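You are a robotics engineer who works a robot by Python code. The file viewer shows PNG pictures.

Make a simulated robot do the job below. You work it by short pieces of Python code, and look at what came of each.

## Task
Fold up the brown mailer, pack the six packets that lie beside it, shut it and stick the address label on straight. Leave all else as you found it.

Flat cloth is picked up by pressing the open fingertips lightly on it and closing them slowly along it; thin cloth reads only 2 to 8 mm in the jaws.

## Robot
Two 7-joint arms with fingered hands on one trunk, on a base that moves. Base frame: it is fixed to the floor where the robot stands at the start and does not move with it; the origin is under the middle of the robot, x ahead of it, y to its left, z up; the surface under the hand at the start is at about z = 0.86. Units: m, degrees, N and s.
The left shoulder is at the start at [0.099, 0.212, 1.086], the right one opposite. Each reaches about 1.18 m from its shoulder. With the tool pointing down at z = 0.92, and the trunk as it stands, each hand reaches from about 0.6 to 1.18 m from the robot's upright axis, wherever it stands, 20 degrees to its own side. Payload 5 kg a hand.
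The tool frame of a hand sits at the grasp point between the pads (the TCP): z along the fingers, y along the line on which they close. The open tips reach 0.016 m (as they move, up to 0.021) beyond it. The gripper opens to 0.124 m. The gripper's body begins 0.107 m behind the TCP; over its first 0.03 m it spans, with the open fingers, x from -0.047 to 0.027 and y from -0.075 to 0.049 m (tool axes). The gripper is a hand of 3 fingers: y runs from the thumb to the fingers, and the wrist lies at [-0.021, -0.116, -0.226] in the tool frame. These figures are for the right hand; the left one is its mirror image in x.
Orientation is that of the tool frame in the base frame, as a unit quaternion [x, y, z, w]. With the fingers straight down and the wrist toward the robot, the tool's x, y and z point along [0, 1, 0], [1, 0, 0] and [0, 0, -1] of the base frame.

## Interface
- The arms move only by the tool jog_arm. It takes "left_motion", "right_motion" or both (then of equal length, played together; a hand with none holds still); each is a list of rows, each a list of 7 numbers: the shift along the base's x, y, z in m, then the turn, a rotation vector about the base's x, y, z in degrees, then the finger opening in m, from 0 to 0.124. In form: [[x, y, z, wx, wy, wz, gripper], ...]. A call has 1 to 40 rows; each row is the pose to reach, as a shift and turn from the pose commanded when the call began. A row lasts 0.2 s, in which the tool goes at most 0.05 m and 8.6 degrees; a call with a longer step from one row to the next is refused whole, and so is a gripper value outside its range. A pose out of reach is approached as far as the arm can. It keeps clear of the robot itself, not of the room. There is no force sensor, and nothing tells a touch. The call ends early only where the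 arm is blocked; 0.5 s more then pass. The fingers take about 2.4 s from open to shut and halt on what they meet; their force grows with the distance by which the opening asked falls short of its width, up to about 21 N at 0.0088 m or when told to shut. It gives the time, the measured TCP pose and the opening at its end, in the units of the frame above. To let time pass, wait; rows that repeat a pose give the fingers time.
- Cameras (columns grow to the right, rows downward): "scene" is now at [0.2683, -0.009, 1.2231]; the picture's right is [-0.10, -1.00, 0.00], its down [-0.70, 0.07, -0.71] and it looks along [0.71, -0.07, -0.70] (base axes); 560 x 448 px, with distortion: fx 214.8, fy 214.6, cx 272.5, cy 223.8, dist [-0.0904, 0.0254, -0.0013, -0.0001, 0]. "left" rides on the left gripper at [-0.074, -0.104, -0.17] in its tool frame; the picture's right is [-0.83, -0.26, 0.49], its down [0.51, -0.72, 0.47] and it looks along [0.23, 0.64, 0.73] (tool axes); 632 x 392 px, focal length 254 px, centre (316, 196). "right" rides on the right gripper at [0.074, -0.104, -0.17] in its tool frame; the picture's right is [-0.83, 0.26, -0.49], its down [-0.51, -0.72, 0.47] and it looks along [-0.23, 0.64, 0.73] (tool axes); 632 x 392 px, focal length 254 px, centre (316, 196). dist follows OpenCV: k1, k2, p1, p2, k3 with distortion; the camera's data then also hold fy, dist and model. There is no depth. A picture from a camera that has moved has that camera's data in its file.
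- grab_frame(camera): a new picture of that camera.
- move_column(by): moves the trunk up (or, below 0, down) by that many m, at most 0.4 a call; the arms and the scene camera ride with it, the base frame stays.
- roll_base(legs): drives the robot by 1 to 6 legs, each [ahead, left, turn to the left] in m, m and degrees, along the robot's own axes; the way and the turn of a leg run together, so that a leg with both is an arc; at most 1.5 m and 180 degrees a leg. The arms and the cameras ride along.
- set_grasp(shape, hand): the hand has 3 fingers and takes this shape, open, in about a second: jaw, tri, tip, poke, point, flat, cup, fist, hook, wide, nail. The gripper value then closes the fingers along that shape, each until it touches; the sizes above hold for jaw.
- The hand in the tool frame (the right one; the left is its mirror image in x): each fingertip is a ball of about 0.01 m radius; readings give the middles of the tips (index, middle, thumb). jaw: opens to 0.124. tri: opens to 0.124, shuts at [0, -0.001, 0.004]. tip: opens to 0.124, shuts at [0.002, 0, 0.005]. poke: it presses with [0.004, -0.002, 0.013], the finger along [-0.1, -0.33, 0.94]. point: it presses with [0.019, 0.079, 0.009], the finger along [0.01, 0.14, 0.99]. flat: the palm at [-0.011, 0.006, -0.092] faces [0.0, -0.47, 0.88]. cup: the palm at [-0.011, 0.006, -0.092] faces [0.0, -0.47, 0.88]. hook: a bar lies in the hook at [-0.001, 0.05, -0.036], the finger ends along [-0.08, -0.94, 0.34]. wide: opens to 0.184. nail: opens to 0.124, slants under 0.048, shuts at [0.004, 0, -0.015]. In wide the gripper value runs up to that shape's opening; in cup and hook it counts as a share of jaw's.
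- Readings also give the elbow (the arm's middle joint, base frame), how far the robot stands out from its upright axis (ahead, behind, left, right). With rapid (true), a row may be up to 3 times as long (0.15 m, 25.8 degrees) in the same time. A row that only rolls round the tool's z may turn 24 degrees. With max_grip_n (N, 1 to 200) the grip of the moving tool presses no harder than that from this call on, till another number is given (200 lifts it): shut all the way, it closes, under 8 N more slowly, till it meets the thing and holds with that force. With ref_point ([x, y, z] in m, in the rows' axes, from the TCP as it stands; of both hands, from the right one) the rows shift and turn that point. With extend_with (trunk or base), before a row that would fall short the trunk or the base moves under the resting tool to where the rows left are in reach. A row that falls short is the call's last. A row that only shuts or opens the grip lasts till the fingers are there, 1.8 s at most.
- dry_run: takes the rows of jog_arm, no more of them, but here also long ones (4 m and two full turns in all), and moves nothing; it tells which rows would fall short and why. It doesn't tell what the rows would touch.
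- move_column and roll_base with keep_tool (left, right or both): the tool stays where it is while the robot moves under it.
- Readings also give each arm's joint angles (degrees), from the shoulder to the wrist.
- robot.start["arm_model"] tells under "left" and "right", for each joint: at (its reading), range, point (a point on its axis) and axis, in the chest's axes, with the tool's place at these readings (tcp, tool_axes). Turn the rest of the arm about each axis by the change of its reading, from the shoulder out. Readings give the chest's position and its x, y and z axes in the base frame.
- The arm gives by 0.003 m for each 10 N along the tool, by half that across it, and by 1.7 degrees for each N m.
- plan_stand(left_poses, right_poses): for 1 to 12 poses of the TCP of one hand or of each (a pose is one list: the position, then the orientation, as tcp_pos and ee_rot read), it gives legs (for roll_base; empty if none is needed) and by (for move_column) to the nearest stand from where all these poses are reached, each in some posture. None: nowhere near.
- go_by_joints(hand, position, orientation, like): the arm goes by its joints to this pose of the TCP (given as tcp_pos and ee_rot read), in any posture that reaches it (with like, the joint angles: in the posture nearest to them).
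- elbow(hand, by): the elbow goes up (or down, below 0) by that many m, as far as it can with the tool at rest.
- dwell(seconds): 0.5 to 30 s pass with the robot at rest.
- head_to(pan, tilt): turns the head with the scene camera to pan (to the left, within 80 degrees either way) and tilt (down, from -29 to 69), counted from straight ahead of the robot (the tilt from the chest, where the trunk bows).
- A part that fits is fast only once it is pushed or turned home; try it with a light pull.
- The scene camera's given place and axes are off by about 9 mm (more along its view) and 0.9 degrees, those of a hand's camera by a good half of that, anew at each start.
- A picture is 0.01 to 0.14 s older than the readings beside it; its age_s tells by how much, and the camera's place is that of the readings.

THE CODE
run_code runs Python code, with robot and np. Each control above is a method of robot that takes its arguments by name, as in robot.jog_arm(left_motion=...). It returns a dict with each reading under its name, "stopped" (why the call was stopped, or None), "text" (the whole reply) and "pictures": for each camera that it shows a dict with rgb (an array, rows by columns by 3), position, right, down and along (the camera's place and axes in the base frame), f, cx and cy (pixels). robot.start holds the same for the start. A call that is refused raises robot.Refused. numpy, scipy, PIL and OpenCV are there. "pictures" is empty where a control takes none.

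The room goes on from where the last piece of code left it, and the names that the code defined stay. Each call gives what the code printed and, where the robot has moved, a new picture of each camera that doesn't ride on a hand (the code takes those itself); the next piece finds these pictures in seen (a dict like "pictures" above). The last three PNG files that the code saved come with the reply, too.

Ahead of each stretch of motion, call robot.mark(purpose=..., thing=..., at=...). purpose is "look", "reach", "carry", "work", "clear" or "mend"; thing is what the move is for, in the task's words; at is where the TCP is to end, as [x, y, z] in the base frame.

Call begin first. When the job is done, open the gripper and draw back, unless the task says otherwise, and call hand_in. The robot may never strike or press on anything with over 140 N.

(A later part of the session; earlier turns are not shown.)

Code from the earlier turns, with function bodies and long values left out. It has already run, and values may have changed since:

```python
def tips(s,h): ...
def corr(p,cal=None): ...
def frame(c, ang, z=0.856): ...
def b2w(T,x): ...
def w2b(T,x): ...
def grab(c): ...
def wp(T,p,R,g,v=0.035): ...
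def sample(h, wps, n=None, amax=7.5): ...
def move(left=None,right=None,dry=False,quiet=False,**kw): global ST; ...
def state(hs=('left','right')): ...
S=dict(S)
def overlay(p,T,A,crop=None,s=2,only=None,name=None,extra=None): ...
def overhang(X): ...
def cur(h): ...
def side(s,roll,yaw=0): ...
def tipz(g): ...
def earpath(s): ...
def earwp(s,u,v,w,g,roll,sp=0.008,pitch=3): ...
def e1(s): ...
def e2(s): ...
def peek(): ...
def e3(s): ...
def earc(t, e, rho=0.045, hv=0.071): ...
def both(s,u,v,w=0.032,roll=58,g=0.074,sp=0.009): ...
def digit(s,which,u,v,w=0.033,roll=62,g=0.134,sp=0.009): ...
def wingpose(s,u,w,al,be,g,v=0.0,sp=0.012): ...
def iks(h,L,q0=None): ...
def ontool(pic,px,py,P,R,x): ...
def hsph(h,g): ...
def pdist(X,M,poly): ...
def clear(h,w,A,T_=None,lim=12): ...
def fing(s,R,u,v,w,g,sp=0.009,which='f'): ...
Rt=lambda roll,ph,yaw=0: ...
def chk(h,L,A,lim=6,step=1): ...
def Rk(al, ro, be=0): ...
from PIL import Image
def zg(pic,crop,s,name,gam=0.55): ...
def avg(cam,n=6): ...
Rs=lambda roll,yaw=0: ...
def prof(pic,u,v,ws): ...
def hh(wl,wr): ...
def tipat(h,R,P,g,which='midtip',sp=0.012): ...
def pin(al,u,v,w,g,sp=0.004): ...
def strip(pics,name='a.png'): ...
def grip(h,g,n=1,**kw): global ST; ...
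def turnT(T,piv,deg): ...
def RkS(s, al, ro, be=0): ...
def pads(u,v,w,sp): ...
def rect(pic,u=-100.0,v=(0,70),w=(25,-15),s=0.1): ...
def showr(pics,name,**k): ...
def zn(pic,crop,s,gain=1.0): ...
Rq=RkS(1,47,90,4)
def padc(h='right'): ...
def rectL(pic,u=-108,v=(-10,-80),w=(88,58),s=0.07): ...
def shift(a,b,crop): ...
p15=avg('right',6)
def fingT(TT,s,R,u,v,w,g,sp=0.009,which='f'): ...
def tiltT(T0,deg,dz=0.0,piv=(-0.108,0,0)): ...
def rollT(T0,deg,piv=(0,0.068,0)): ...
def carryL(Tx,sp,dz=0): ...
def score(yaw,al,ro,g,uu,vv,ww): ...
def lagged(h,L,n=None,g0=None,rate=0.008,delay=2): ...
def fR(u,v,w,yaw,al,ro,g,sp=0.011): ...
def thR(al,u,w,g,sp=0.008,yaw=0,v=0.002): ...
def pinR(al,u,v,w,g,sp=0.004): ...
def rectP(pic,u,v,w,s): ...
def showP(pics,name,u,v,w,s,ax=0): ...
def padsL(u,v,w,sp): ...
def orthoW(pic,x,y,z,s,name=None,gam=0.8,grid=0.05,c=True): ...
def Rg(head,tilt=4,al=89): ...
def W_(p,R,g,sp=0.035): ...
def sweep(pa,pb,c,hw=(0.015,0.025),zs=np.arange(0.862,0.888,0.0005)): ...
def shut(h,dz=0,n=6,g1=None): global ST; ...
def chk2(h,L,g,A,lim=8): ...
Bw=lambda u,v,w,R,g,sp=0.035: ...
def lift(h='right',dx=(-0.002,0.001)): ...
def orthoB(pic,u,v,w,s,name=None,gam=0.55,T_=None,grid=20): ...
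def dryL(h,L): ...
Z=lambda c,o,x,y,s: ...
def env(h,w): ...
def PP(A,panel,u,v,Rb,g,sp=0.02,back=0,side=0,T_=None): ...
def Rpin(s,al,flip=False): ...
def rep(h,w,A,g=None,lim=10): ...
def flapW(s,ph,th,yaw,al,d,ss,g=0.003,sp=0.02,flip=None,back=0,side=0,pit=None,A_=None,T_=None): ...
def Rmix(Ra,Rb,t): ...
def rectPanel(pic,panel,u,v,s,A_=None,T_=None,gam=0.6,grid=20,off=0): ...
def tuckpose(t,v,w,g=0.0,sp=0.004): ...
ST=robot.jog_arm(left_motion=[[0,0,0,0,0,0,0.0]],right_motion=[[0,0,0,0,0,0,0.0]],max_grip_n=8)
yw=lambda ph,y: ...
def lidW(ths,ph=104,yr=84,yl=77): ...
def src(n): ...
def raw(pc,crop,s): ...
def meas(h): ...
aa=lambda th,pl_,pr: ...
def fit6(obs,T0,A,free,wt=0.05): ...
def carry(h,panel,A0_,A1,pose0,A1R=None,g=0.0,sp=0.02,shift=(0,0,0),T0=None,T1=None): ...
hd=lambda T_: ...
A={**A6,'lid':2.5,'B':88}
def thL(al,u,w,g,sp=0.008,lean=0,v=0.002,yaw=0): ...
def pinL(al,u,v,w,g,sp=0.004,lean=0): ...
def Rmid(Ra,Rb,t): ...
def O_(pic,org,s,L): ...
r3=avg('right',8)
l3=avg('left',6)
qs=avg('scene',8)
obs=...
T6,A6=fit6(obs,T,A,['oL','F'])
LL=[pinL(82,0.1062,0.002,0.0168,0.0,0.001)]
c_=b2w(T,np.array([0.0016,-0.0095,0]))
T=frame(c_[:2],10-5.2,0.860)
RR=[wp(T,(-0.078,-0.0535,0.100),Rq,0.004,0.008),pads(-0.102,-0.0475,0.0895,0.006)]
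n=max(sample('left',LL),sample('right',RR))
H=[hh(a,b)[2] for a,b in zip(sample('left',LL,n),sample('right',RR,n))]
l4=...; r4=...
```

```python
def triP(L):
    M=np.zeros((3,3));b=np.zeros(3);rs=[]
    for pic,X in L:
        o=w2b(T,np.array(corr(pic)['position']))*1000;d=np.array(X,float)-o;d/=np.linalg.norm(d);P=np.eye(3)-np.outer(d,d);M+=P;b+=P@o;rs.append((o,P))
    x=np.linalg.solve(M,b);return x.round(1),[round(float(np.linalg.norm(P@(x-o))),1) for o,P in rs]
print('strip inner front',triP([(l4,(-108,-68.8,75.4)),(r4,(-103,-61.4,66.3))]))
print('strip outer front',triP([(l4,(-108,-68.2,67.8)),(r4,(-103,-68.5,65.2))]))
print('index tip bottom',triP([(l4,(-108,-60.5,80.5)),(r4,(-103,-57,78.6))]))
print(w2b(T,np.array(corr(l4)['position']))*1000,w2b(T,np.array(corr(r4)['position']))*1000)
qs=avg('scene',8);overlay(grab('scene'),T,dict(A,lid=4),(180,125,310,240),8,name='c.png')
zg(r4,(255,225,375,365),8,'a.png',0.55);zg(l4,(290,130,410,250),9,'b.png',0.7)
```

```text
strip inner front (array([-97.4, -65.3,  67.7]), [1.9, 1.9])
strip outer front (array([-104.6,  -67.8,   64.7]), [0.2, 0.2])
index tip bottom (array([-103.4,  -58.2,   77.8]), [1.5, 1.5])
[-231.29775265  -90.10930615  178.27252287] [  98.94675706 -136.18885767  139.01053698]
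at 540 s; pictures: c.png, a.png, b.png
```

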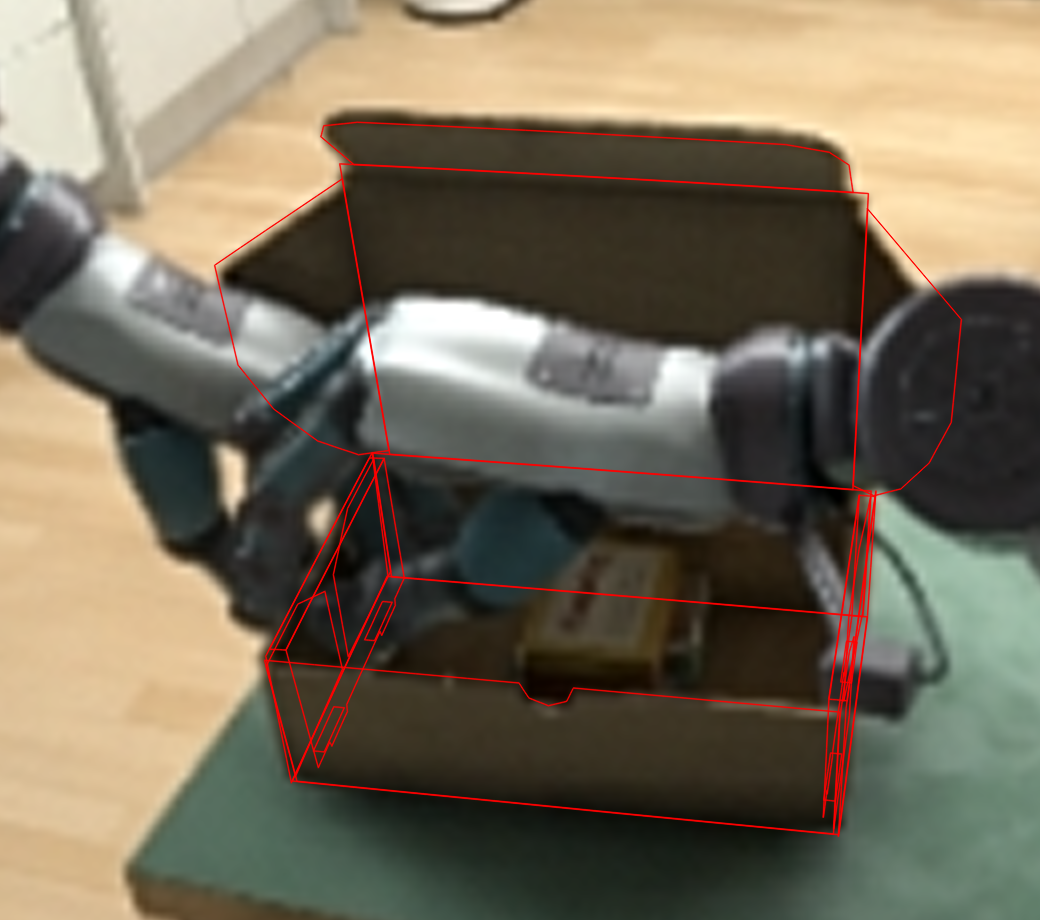

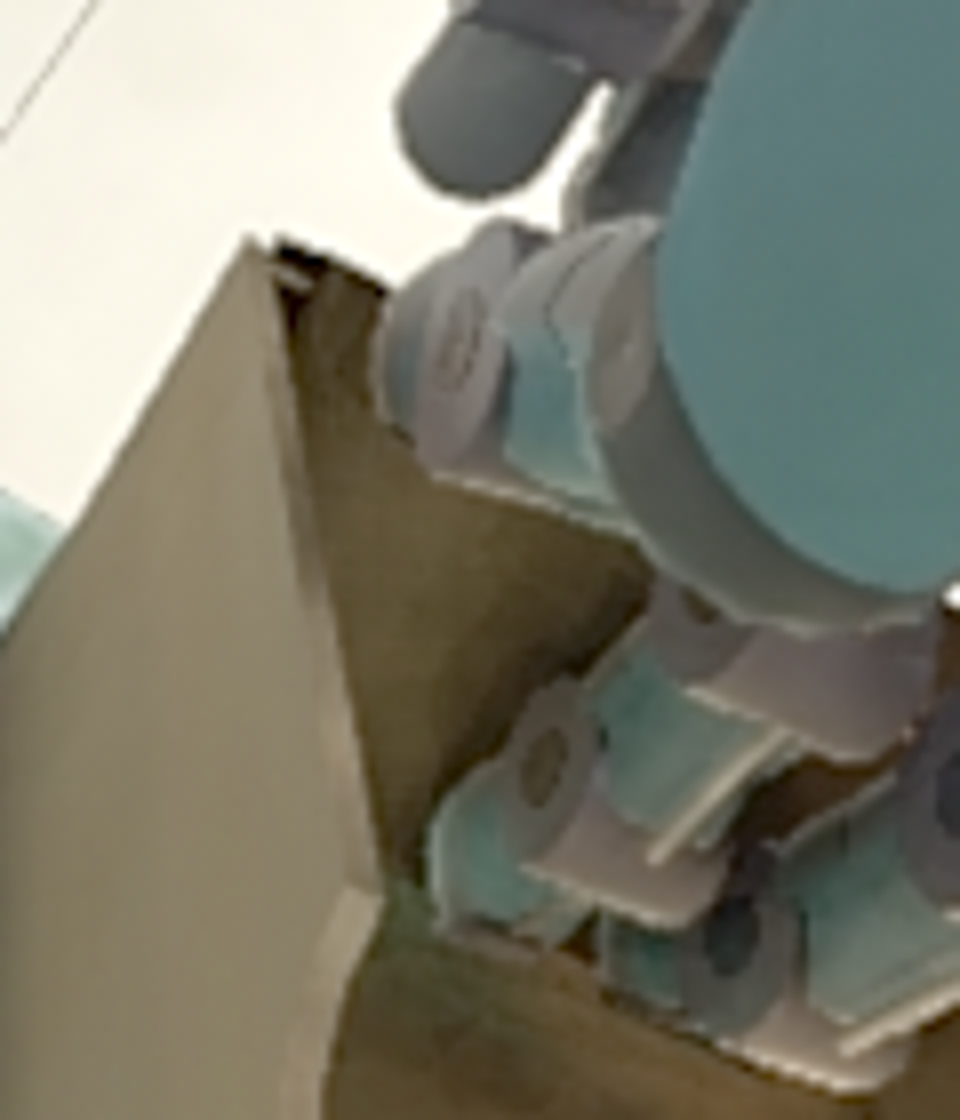

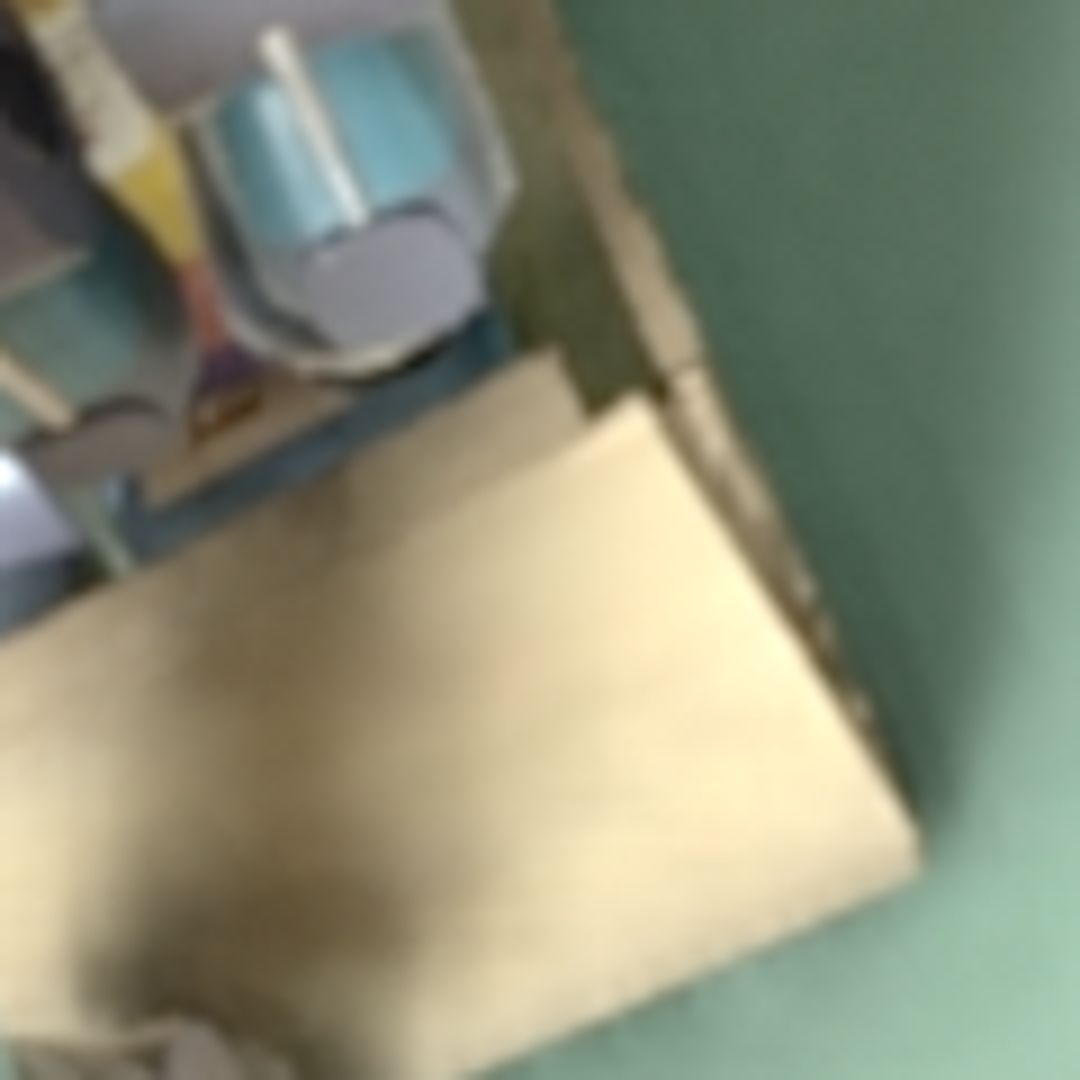

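```python
robot.mark(purpose='mend',thing='left inner wall of the mailer, tabs into their slots',at=[float(x) for x in pads(-0.094,-0.047,0.075,0.01)[0]])
r=move(right=[pads(-0.0955,-0.047,0.083,0.004),pads(-0.0945,-0.047,0.078,0.003),pads(-0.094,-0.047,0.070,0.0025)])
r5=avg('right',6);l5=avg('left',6)
r=grip('left',0.0,4,max_grip_n=4)
r=move(right=[pads(-0.094,-0.047,0.0635,0.0012)]);state(['left'])
print([l for l in r['text'].split('\n') if l.split(':')[0] not in S])
r6=avg('right',8);l6=avg('left',6)
showP([l4,l5,l6],'a.png',-108.,(0,-85),(90,55),0.1,0)
showP([r4,r5,r6],'b.png',-100.,(-45,75),(17,-12),0.1);showP([r4,r5,r6],'c.png',-103.,(-80,-30),(80,58),0.06)
```

```text
right t 541.9 tcp(box) [-81.2 -50.   71. ] err [3.  0.8 5. ] [-0.2  0.2 -0.1] w 0.0041 q [77.4, 33.7, -49.9, 101.0, -79.3, 35.3, 134.4] elb [0.4669, -0.2517, 0.9117]
   tips(box) [[-94.2, -58.6, 75.8], [-92.7, -34.0, 76.3], [-74.0, -50.0, 59.2]] tool [[0.009, 0.0127, 0.0048], [-0.0157, 0.012, 0.0051], [0.0002, -0.0133, 0.0037]]
left t 543.2 tcp(box) [-108.6    1.8   22.2] err [0.3 0.1 2.4] [-0.  -0.1 -0.1] w 0.0119 q [94.3, 33.8, -55.0, 76.3, 103.9, -81.8, -63.8] elb [0.2496, 0.6313, 1.0137]
   tips(box) [[-93.2, -6.0, 18.5], [-93.4, 19.1, 20.8], [-120.8, 0.4, 17.5]] tool [[-0.0091, 0.0139, 0.0057], [0.0159, 0.0163, 0.0037], [-0.0003, -0.0128, 0.0029]]
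right t 545.0 tcp(box) [-80.4 -50.4  67.8] err [3.7 0.4 8.3] [-0.3  0.7  0.1] w 0.0042 q [76.9, 33.5, -49.7, 100.9, -78.9, 35.1, 133.6] elb [0.4645, -0.2526, 0.9083]
   tips(box) [[-93.9, -58.6, 72.6], [-91.9, -34.4, 73.1], [-73.4, -50.4, 55.9]] tool [[0.0086, 0.0131, 0.0053], [-0.0157, 0.012, 0.0051], [0.0002, -0.0133, 0.0037]]
left t 545.0 tcp(box) [-108.2    1.5   22. ] err [ 0.6 -0.1  2.2] [-0.   0.1 -0.1] w 0.0112 q [94.3, 33.8, -55.0, 76.2, 103.8, -81.8, -63.8] elb [0.2496, 0.6313, 1.0137]
   tips(box) [[-94.2, -5.8, 18.5], [-93.0, 18.9, 20.6], [-122.0, 0.2, 17.0]] tool [[-0.0085, 0.0127, 0.0053], [0.0159, 0.0163, 0.0037], [-0.0001, -0.0144, 0.003]]
[]
at 545 s; pictures: scene, a.png, b.png, c.png
```

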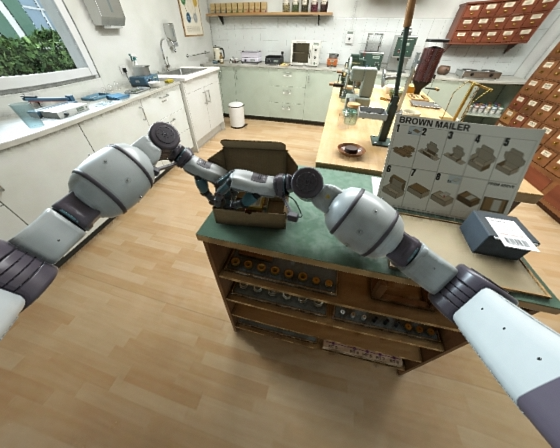

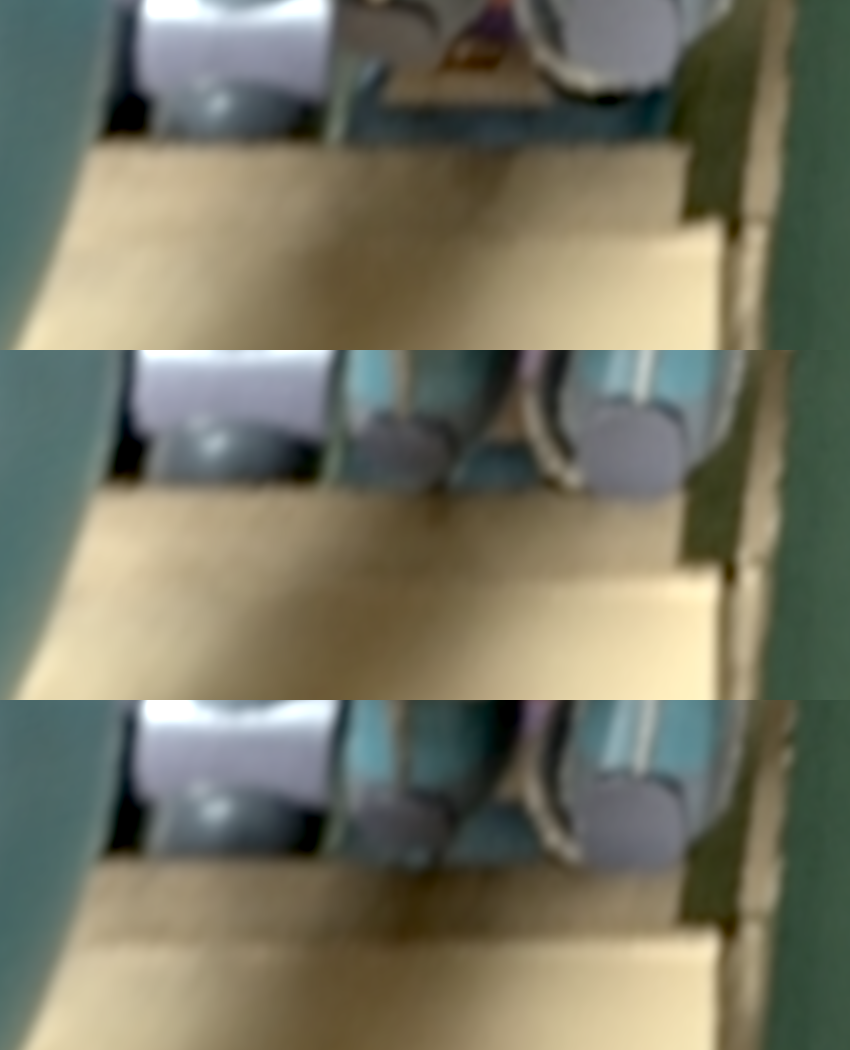

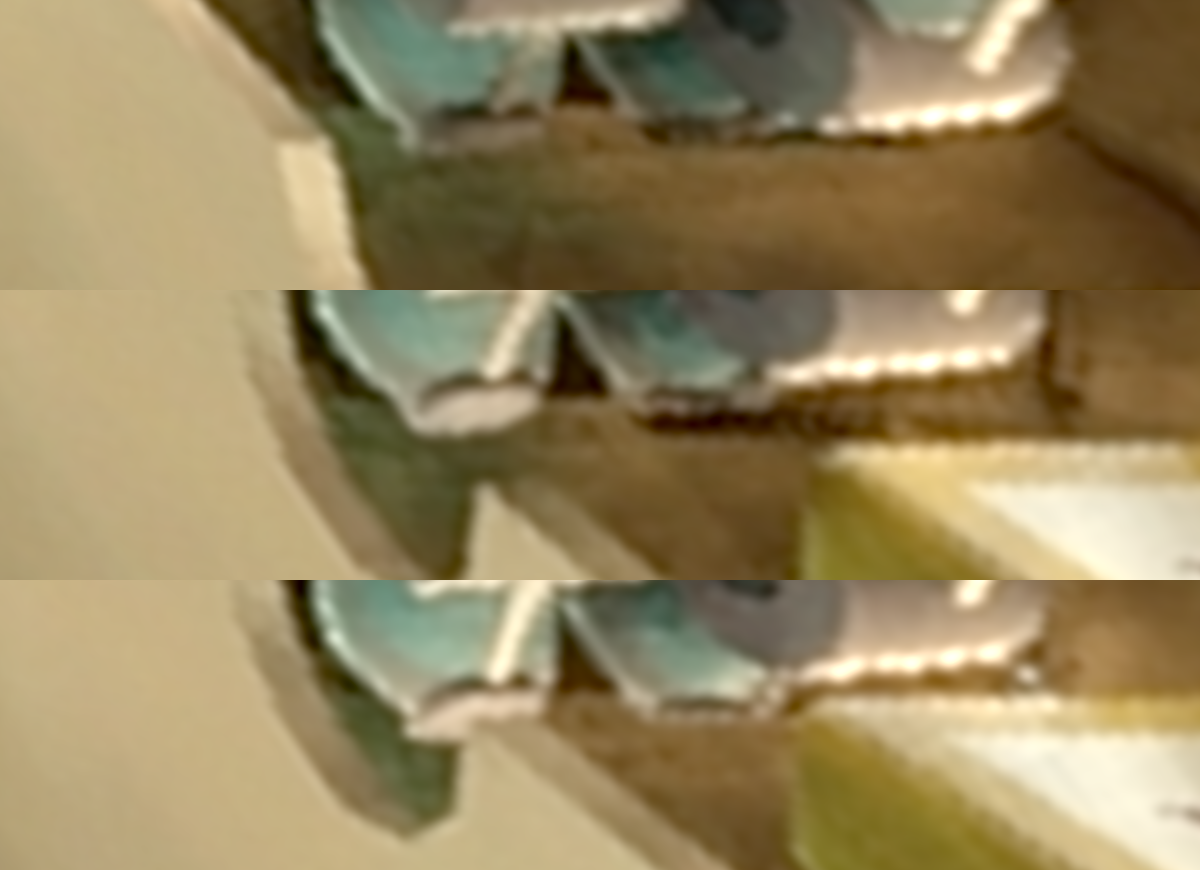

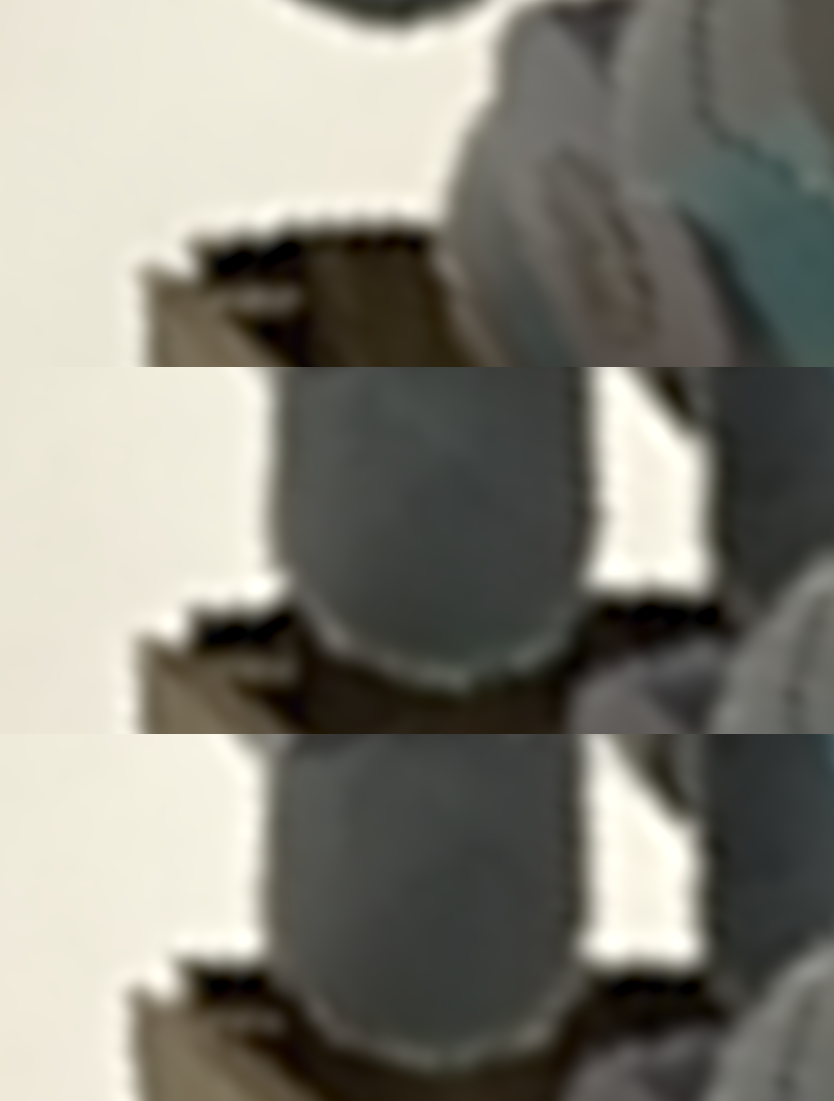

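```python
r=move(right=[pads(-0.0945,-0.047,0.0595,0.001)]);state(['left'])
r7=avg('right',8);l7=avg('left',8)
def prof(pic,u,v,w,s=0.1):
    im=rectP(pic,u,v,w,s).mean(2).mean(1);ws=np.arange(w[0],w[1],-s)[:len(im)];g=np.gradient(im);out=[]
    for i in range(2,len(g)-2):
        if abs(g[i])>0.25*np.abs(g).max() and abs(g[i])>=np.abs(g[max(0,i-10):i+11]).max(): out.append((round(float(ws[i]),2),round(float(g[i]),2)))
    return out
for x in (l4,l5,l6,l7): print(prof(x,-108.,(-12,-22),(82,58)),prof(x,-108.,(-69.5,-71),(82,58)),prof(x,-108.,(-50,-64),(82,58)),prof(x,-108.,(-30,-60),(8,-8)))
showP([l5,l6,l7],'a.png',-108.,(0,-85),(90,55),0.1,0)
showP([r5,r6,r7],'c.png',-103.,(-80,-30),(80,58),0.06)
```

```text
right t 546.2 tcp(box) [-80.2 -50.   67.5] err [ 4.5  0.8 12. ] [-0.2  0.8 -0. ] w 0.0046 q [76.6, 33.5, -49.4, 100.8, -78.4, 35.1, 133.1] elb [0.4695, -0.2531, 0.9073]
   tips(box) [[-93.1, -57.5, 73.0], [-91.6, -33.9, 72.9], [-73.2, -50.0, 55.6]] tool [[0.0079, 0.0131, 0.0045], [-0.0157, 0.012, 0.0051], [0.0002, -0.0133, 0.0037]]
left t 546.2 tcp(box) [-108.2    1.2   22.1] err [ 0.6 -0.4  2.3] [-0.   0.1 -0.1] w 0.0111 q [94.3, 33.8, -55.1, 76.2, 103.8, -81.7, -63.8] elb [0.2496, 0.6313, 1.0137]
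   tips(box) [[-93.9, -6.5, 20.0], [-93.0, 18.6, 20.7], [-122.0, -0.1, 17.1]] tool [[-0.009, 0.0131, 0.0039], [0.0159, 0.0163, 0.0037], [-0.0001, -0.0144, 0.003]]
[(81.0, -1.08), (75.4, 2.93)] [(67.7, 4.75)] [(81.2, -2.04), (75.2, 1.11), (66.2, 0.82)] [(-0.2, -1.39)]
[(76.1, 2.74)] [(79.0, -1.89), (68.0, 4.33)] [(81.3, -0.39), (79.0, 0.37), (76.9, -0.53), (75.1, 0.84), (66.9, 1.22)] [(1.1, -1.44)]
[(80.6, -0.93), (77.9, -0.54), (73.9, 1.88), (65.5, 1.14)] [(76.8, -1.49), (66.9, 4.53)] [(65.9, 1.99)] [(0.0, -1.33)]
[(80.6, -1.01), (73.8, 2.0), (65.4, 1.25)] [(76.8, -1.6), (67.0, 4.7)] [(81.8, 0.61), (74.6, -0.64), (65.8, 2.17)] [(-0.2, -1.45)]
at 546 s; pictures: scene, a.png, c.png
```

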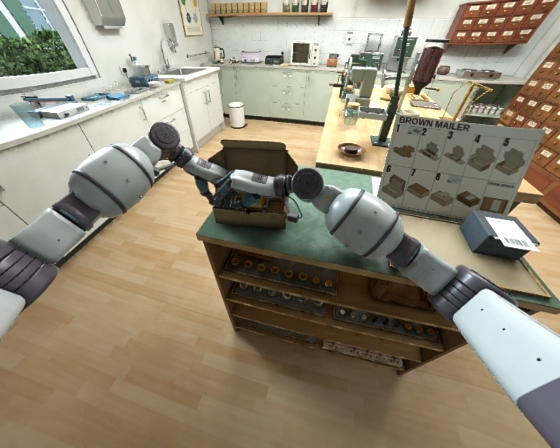

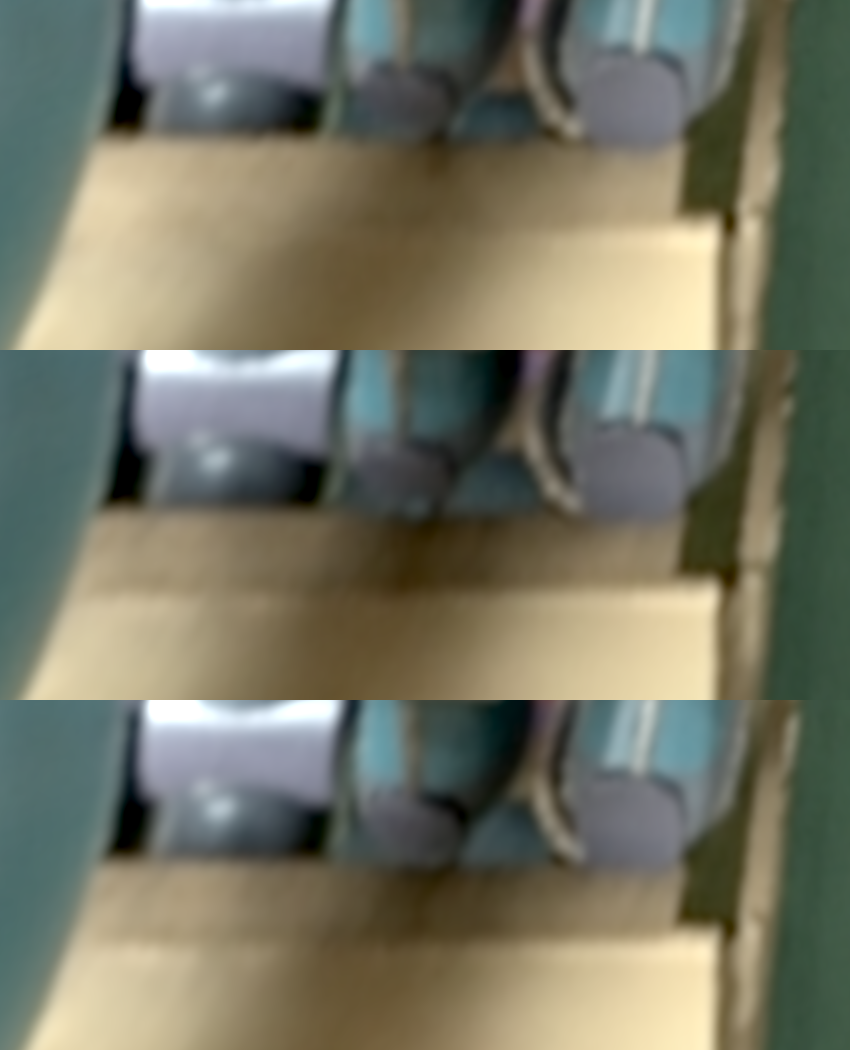

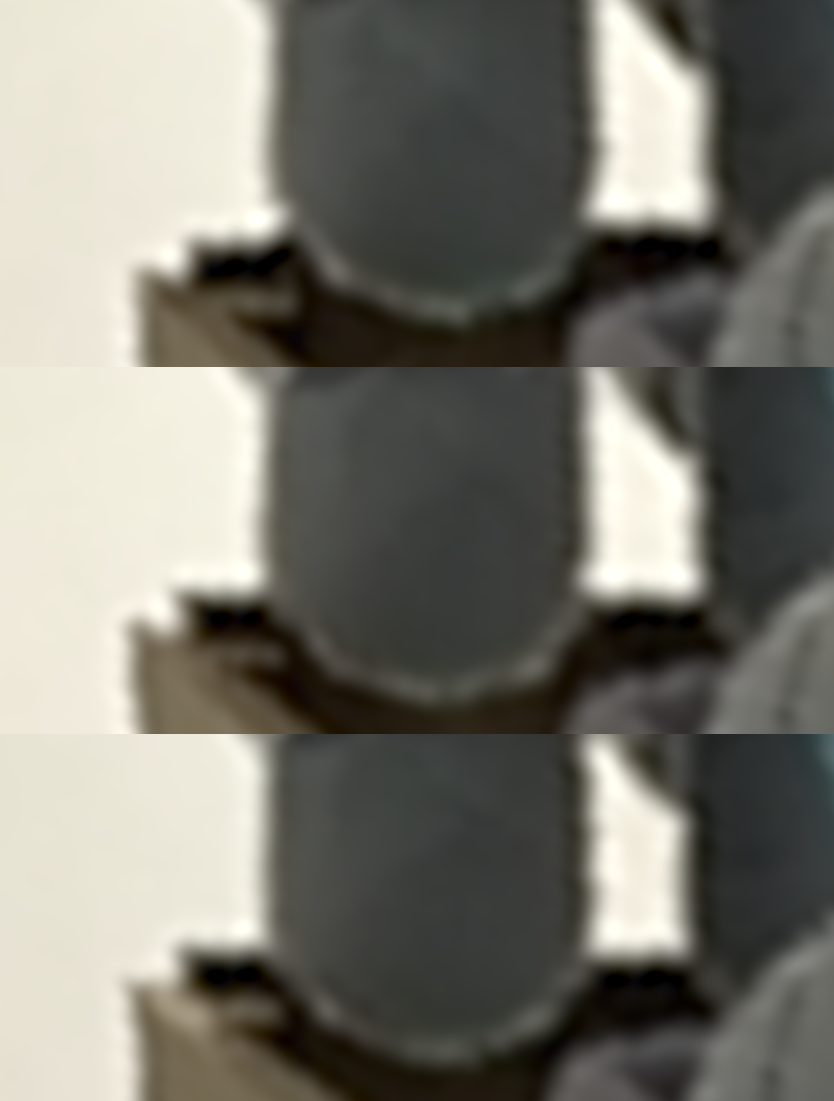

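```python
cl,Rl=cur('left');cr,Rr=cur('right')
robot.mark(purpose='clear',thing='left side wall of the mailer',at=[float(x) for x in b2w(T,cl+[0.001,0,0.022])])
r=move(left=[wp(T,cl+[0,0,0.0015],Rl,0.024,0.0004),wp(T,cl+[0.001,0,0.022],Rl,0.038,0.004)],max_grip_n=200);state(['right'])
r8=avg('right',6);l8=avg('left',6)
r=move(right=[wp(T,cr+[0,0,0.018],Rr,0.004,0.002),wp(T,cr+[0.003,0,0.032],Rr,0.004,0.006)])
r9=avg('right',10);l9=avg('left',8)
for x in (l7,l8,l9): print(prof(x,-108.,(-12,-22),(82,58)),prof(x,-108.,(-69.5,-71),(82,58)),prof(x,-108.,(-50,-64),(82,58)),prof(x,-108.,(-30,-60),(8,-8)))
showP([l7,l8,l9],'a.png',-108.,(0,-85),(90,55),0.1,0)
showP([r4,r9],'b.png',-100.,(-45,75),(17,-12),0.1);zg(r9,(255,225,400,392),7,'c.png',0.5)
```

```text
left t 549.7 tcp(box) [-108.2    2.5   42.7] err [-0.4  0.9  0.9] [ 0.1 -0.1 -0.1] w 0.0372 q [95.3, 33.7, -54.4, 76.7, 104.0, -82.8, -62.5] elb [0.2547, 0.633, 1.0169]
   tips(box) [[-78.6, -4.0, 41.8], [-80.7, 21.3, 42.0], [-137.2, -0.5, 35.0]] tool [[-0.0091, 0.0285, 0.0049], [0.0162, 0.0287, 0.0048], [-0.0005, -0.03, 0.0035]]
right t 549.7 tcp(box) [-81.3 -51.3  67.2] err [ 3.4 -0.5 11.7] [-0.3  1.  -0.3] w 0.0033 q [76.7, 33.4, -49.5, 100.8, -78.7, 34.9, 133.3] elb [0.4681, -0.2468, 0.9048]
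   tips(box) [[-92.9, -60.7, 70.7], [-91.9, -35.0, 72.3], [-74.3, -51.4, 55.3]] tool [[0.0099, 0.0107, 0.0049], [-0.0159, 0.0113, 0.0048], [0.0002, -0.0133, 0.0037]]
right t 552.6 tcp(box) [-80.6 -50.9  87.3] err [ 1.1 -0.1 -0.2] [-0.1 -0.2  0. ] w 0.0037 q [79.2, 34.3, -50.3, 102.1, -80.3, 35.6, 137.3] elb [0.475, -0.2569, 0.9257]
   tips(box) [[-92.4, -58.5, 91.0], [-91.4, -34.7, 92.2], [-73.3, -50.8, 75.5]] tool [[0.008, 0.0112, 0.0048], [-0.0159, 0.0113, 0.0048], [0.0002, -0.0133, 0.0037]]
[(80.6, -1.01), (73.8, 2.0), (65.4, 1.25)] [(76.8, -1.6), (67.0, 4.7)] [(81.8, 0.61), (74.6, -0.64), (65.8, 2.17)] [(-0.2, -1.45)]
[(74.5, 2.2), (66.5, 2.03)] [(76.6, -1.27), (67.9, 3.91)] [(66.6, 2.92)] [(-0.6, -1.05)]
[(80.3, -0.67), (73.0, 2.43), (64.7, 1.58)] [(66.0, 3.92)] [(77.8, -0.75), (73.1, 1.75), (64.9, 2.32)] [(-1.3, -1.06)]
at 553 s; pictures: scene, a.png, b.png, c.png
```

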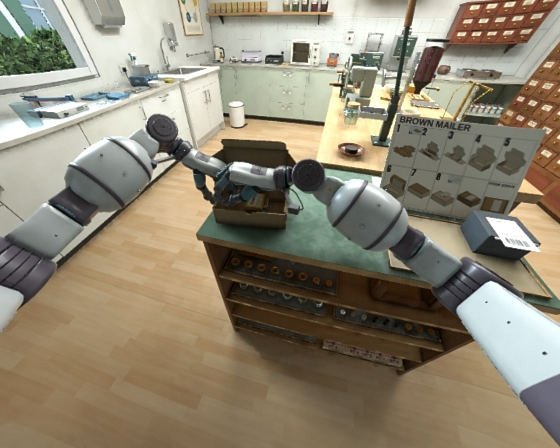

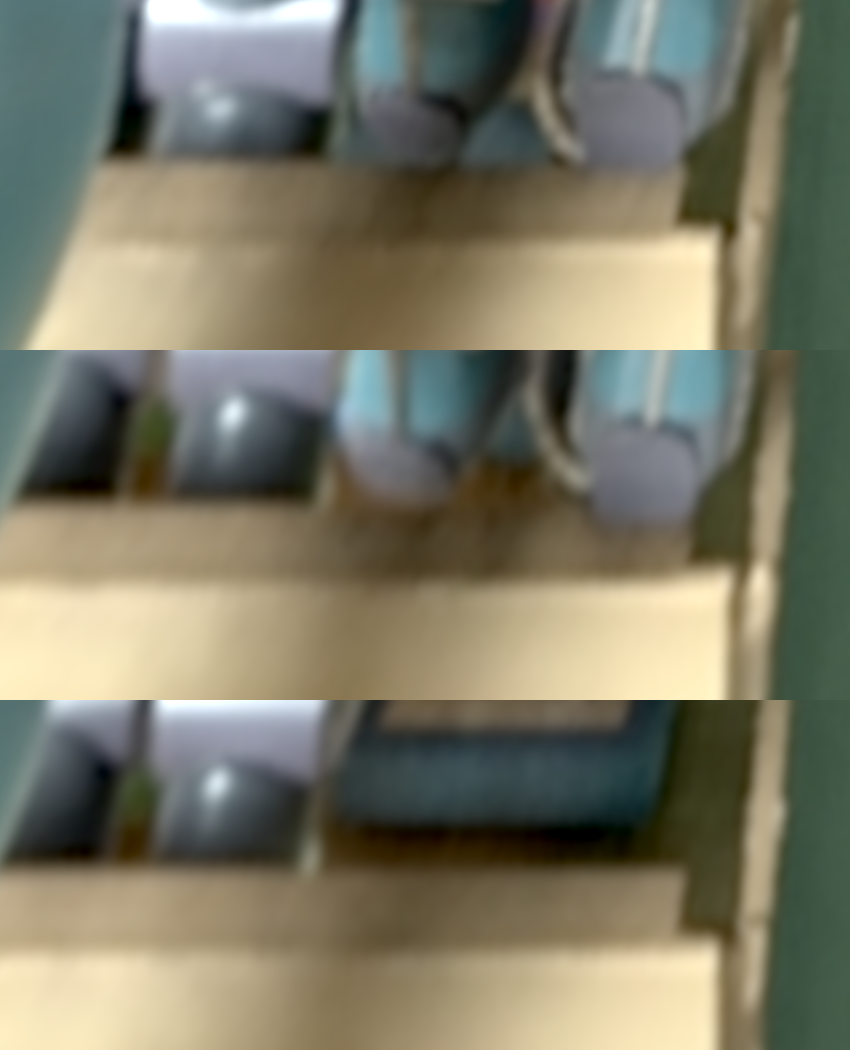

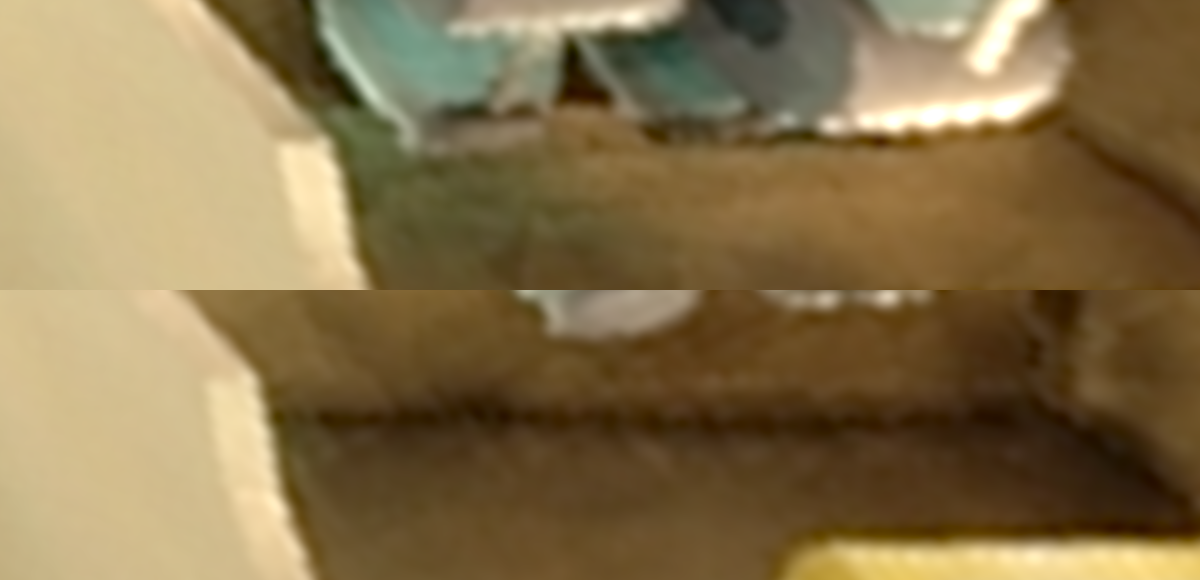

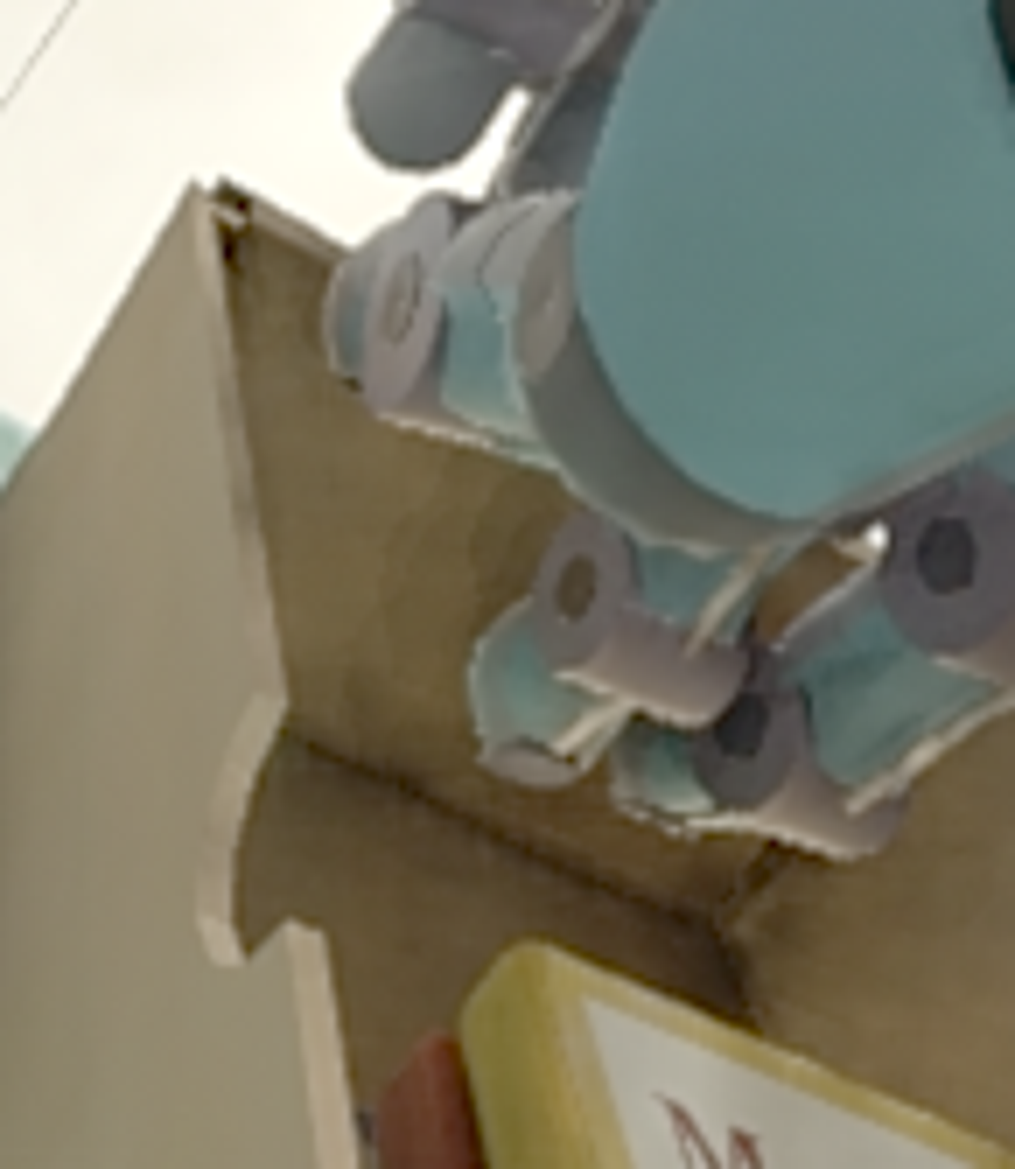

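```python
def zz(pic,crop,s):
    a=pic['rgb'][crop[1]:crop[3],crop[0]:crop[2]].astype(float);lo,hi=np.percentile(a,[0.5,90]);a=((a-lo)/(hi-lo)).clip(0,1)**0.8
    return np.array(Image.fromarray((a*255).astype('uint8')).resize(((crop[2]-crop[0])*s,(crop[3]-crop[1])*s),Image.BICUBIC))
Image.fromarray(np.vstack([zz(r9,(285,315,375,375),11),zz(p15,(285,315,375,375),11)])).save('a.png')
qs=avg('scene',8);zg(qs,(192,130,310,235),9,'c.png',0.6);zg(l9,(200,60,430,330),4,'b.png',0.6)
```

```text
at 553 s; pictures: a.png, c.png, b.png
```

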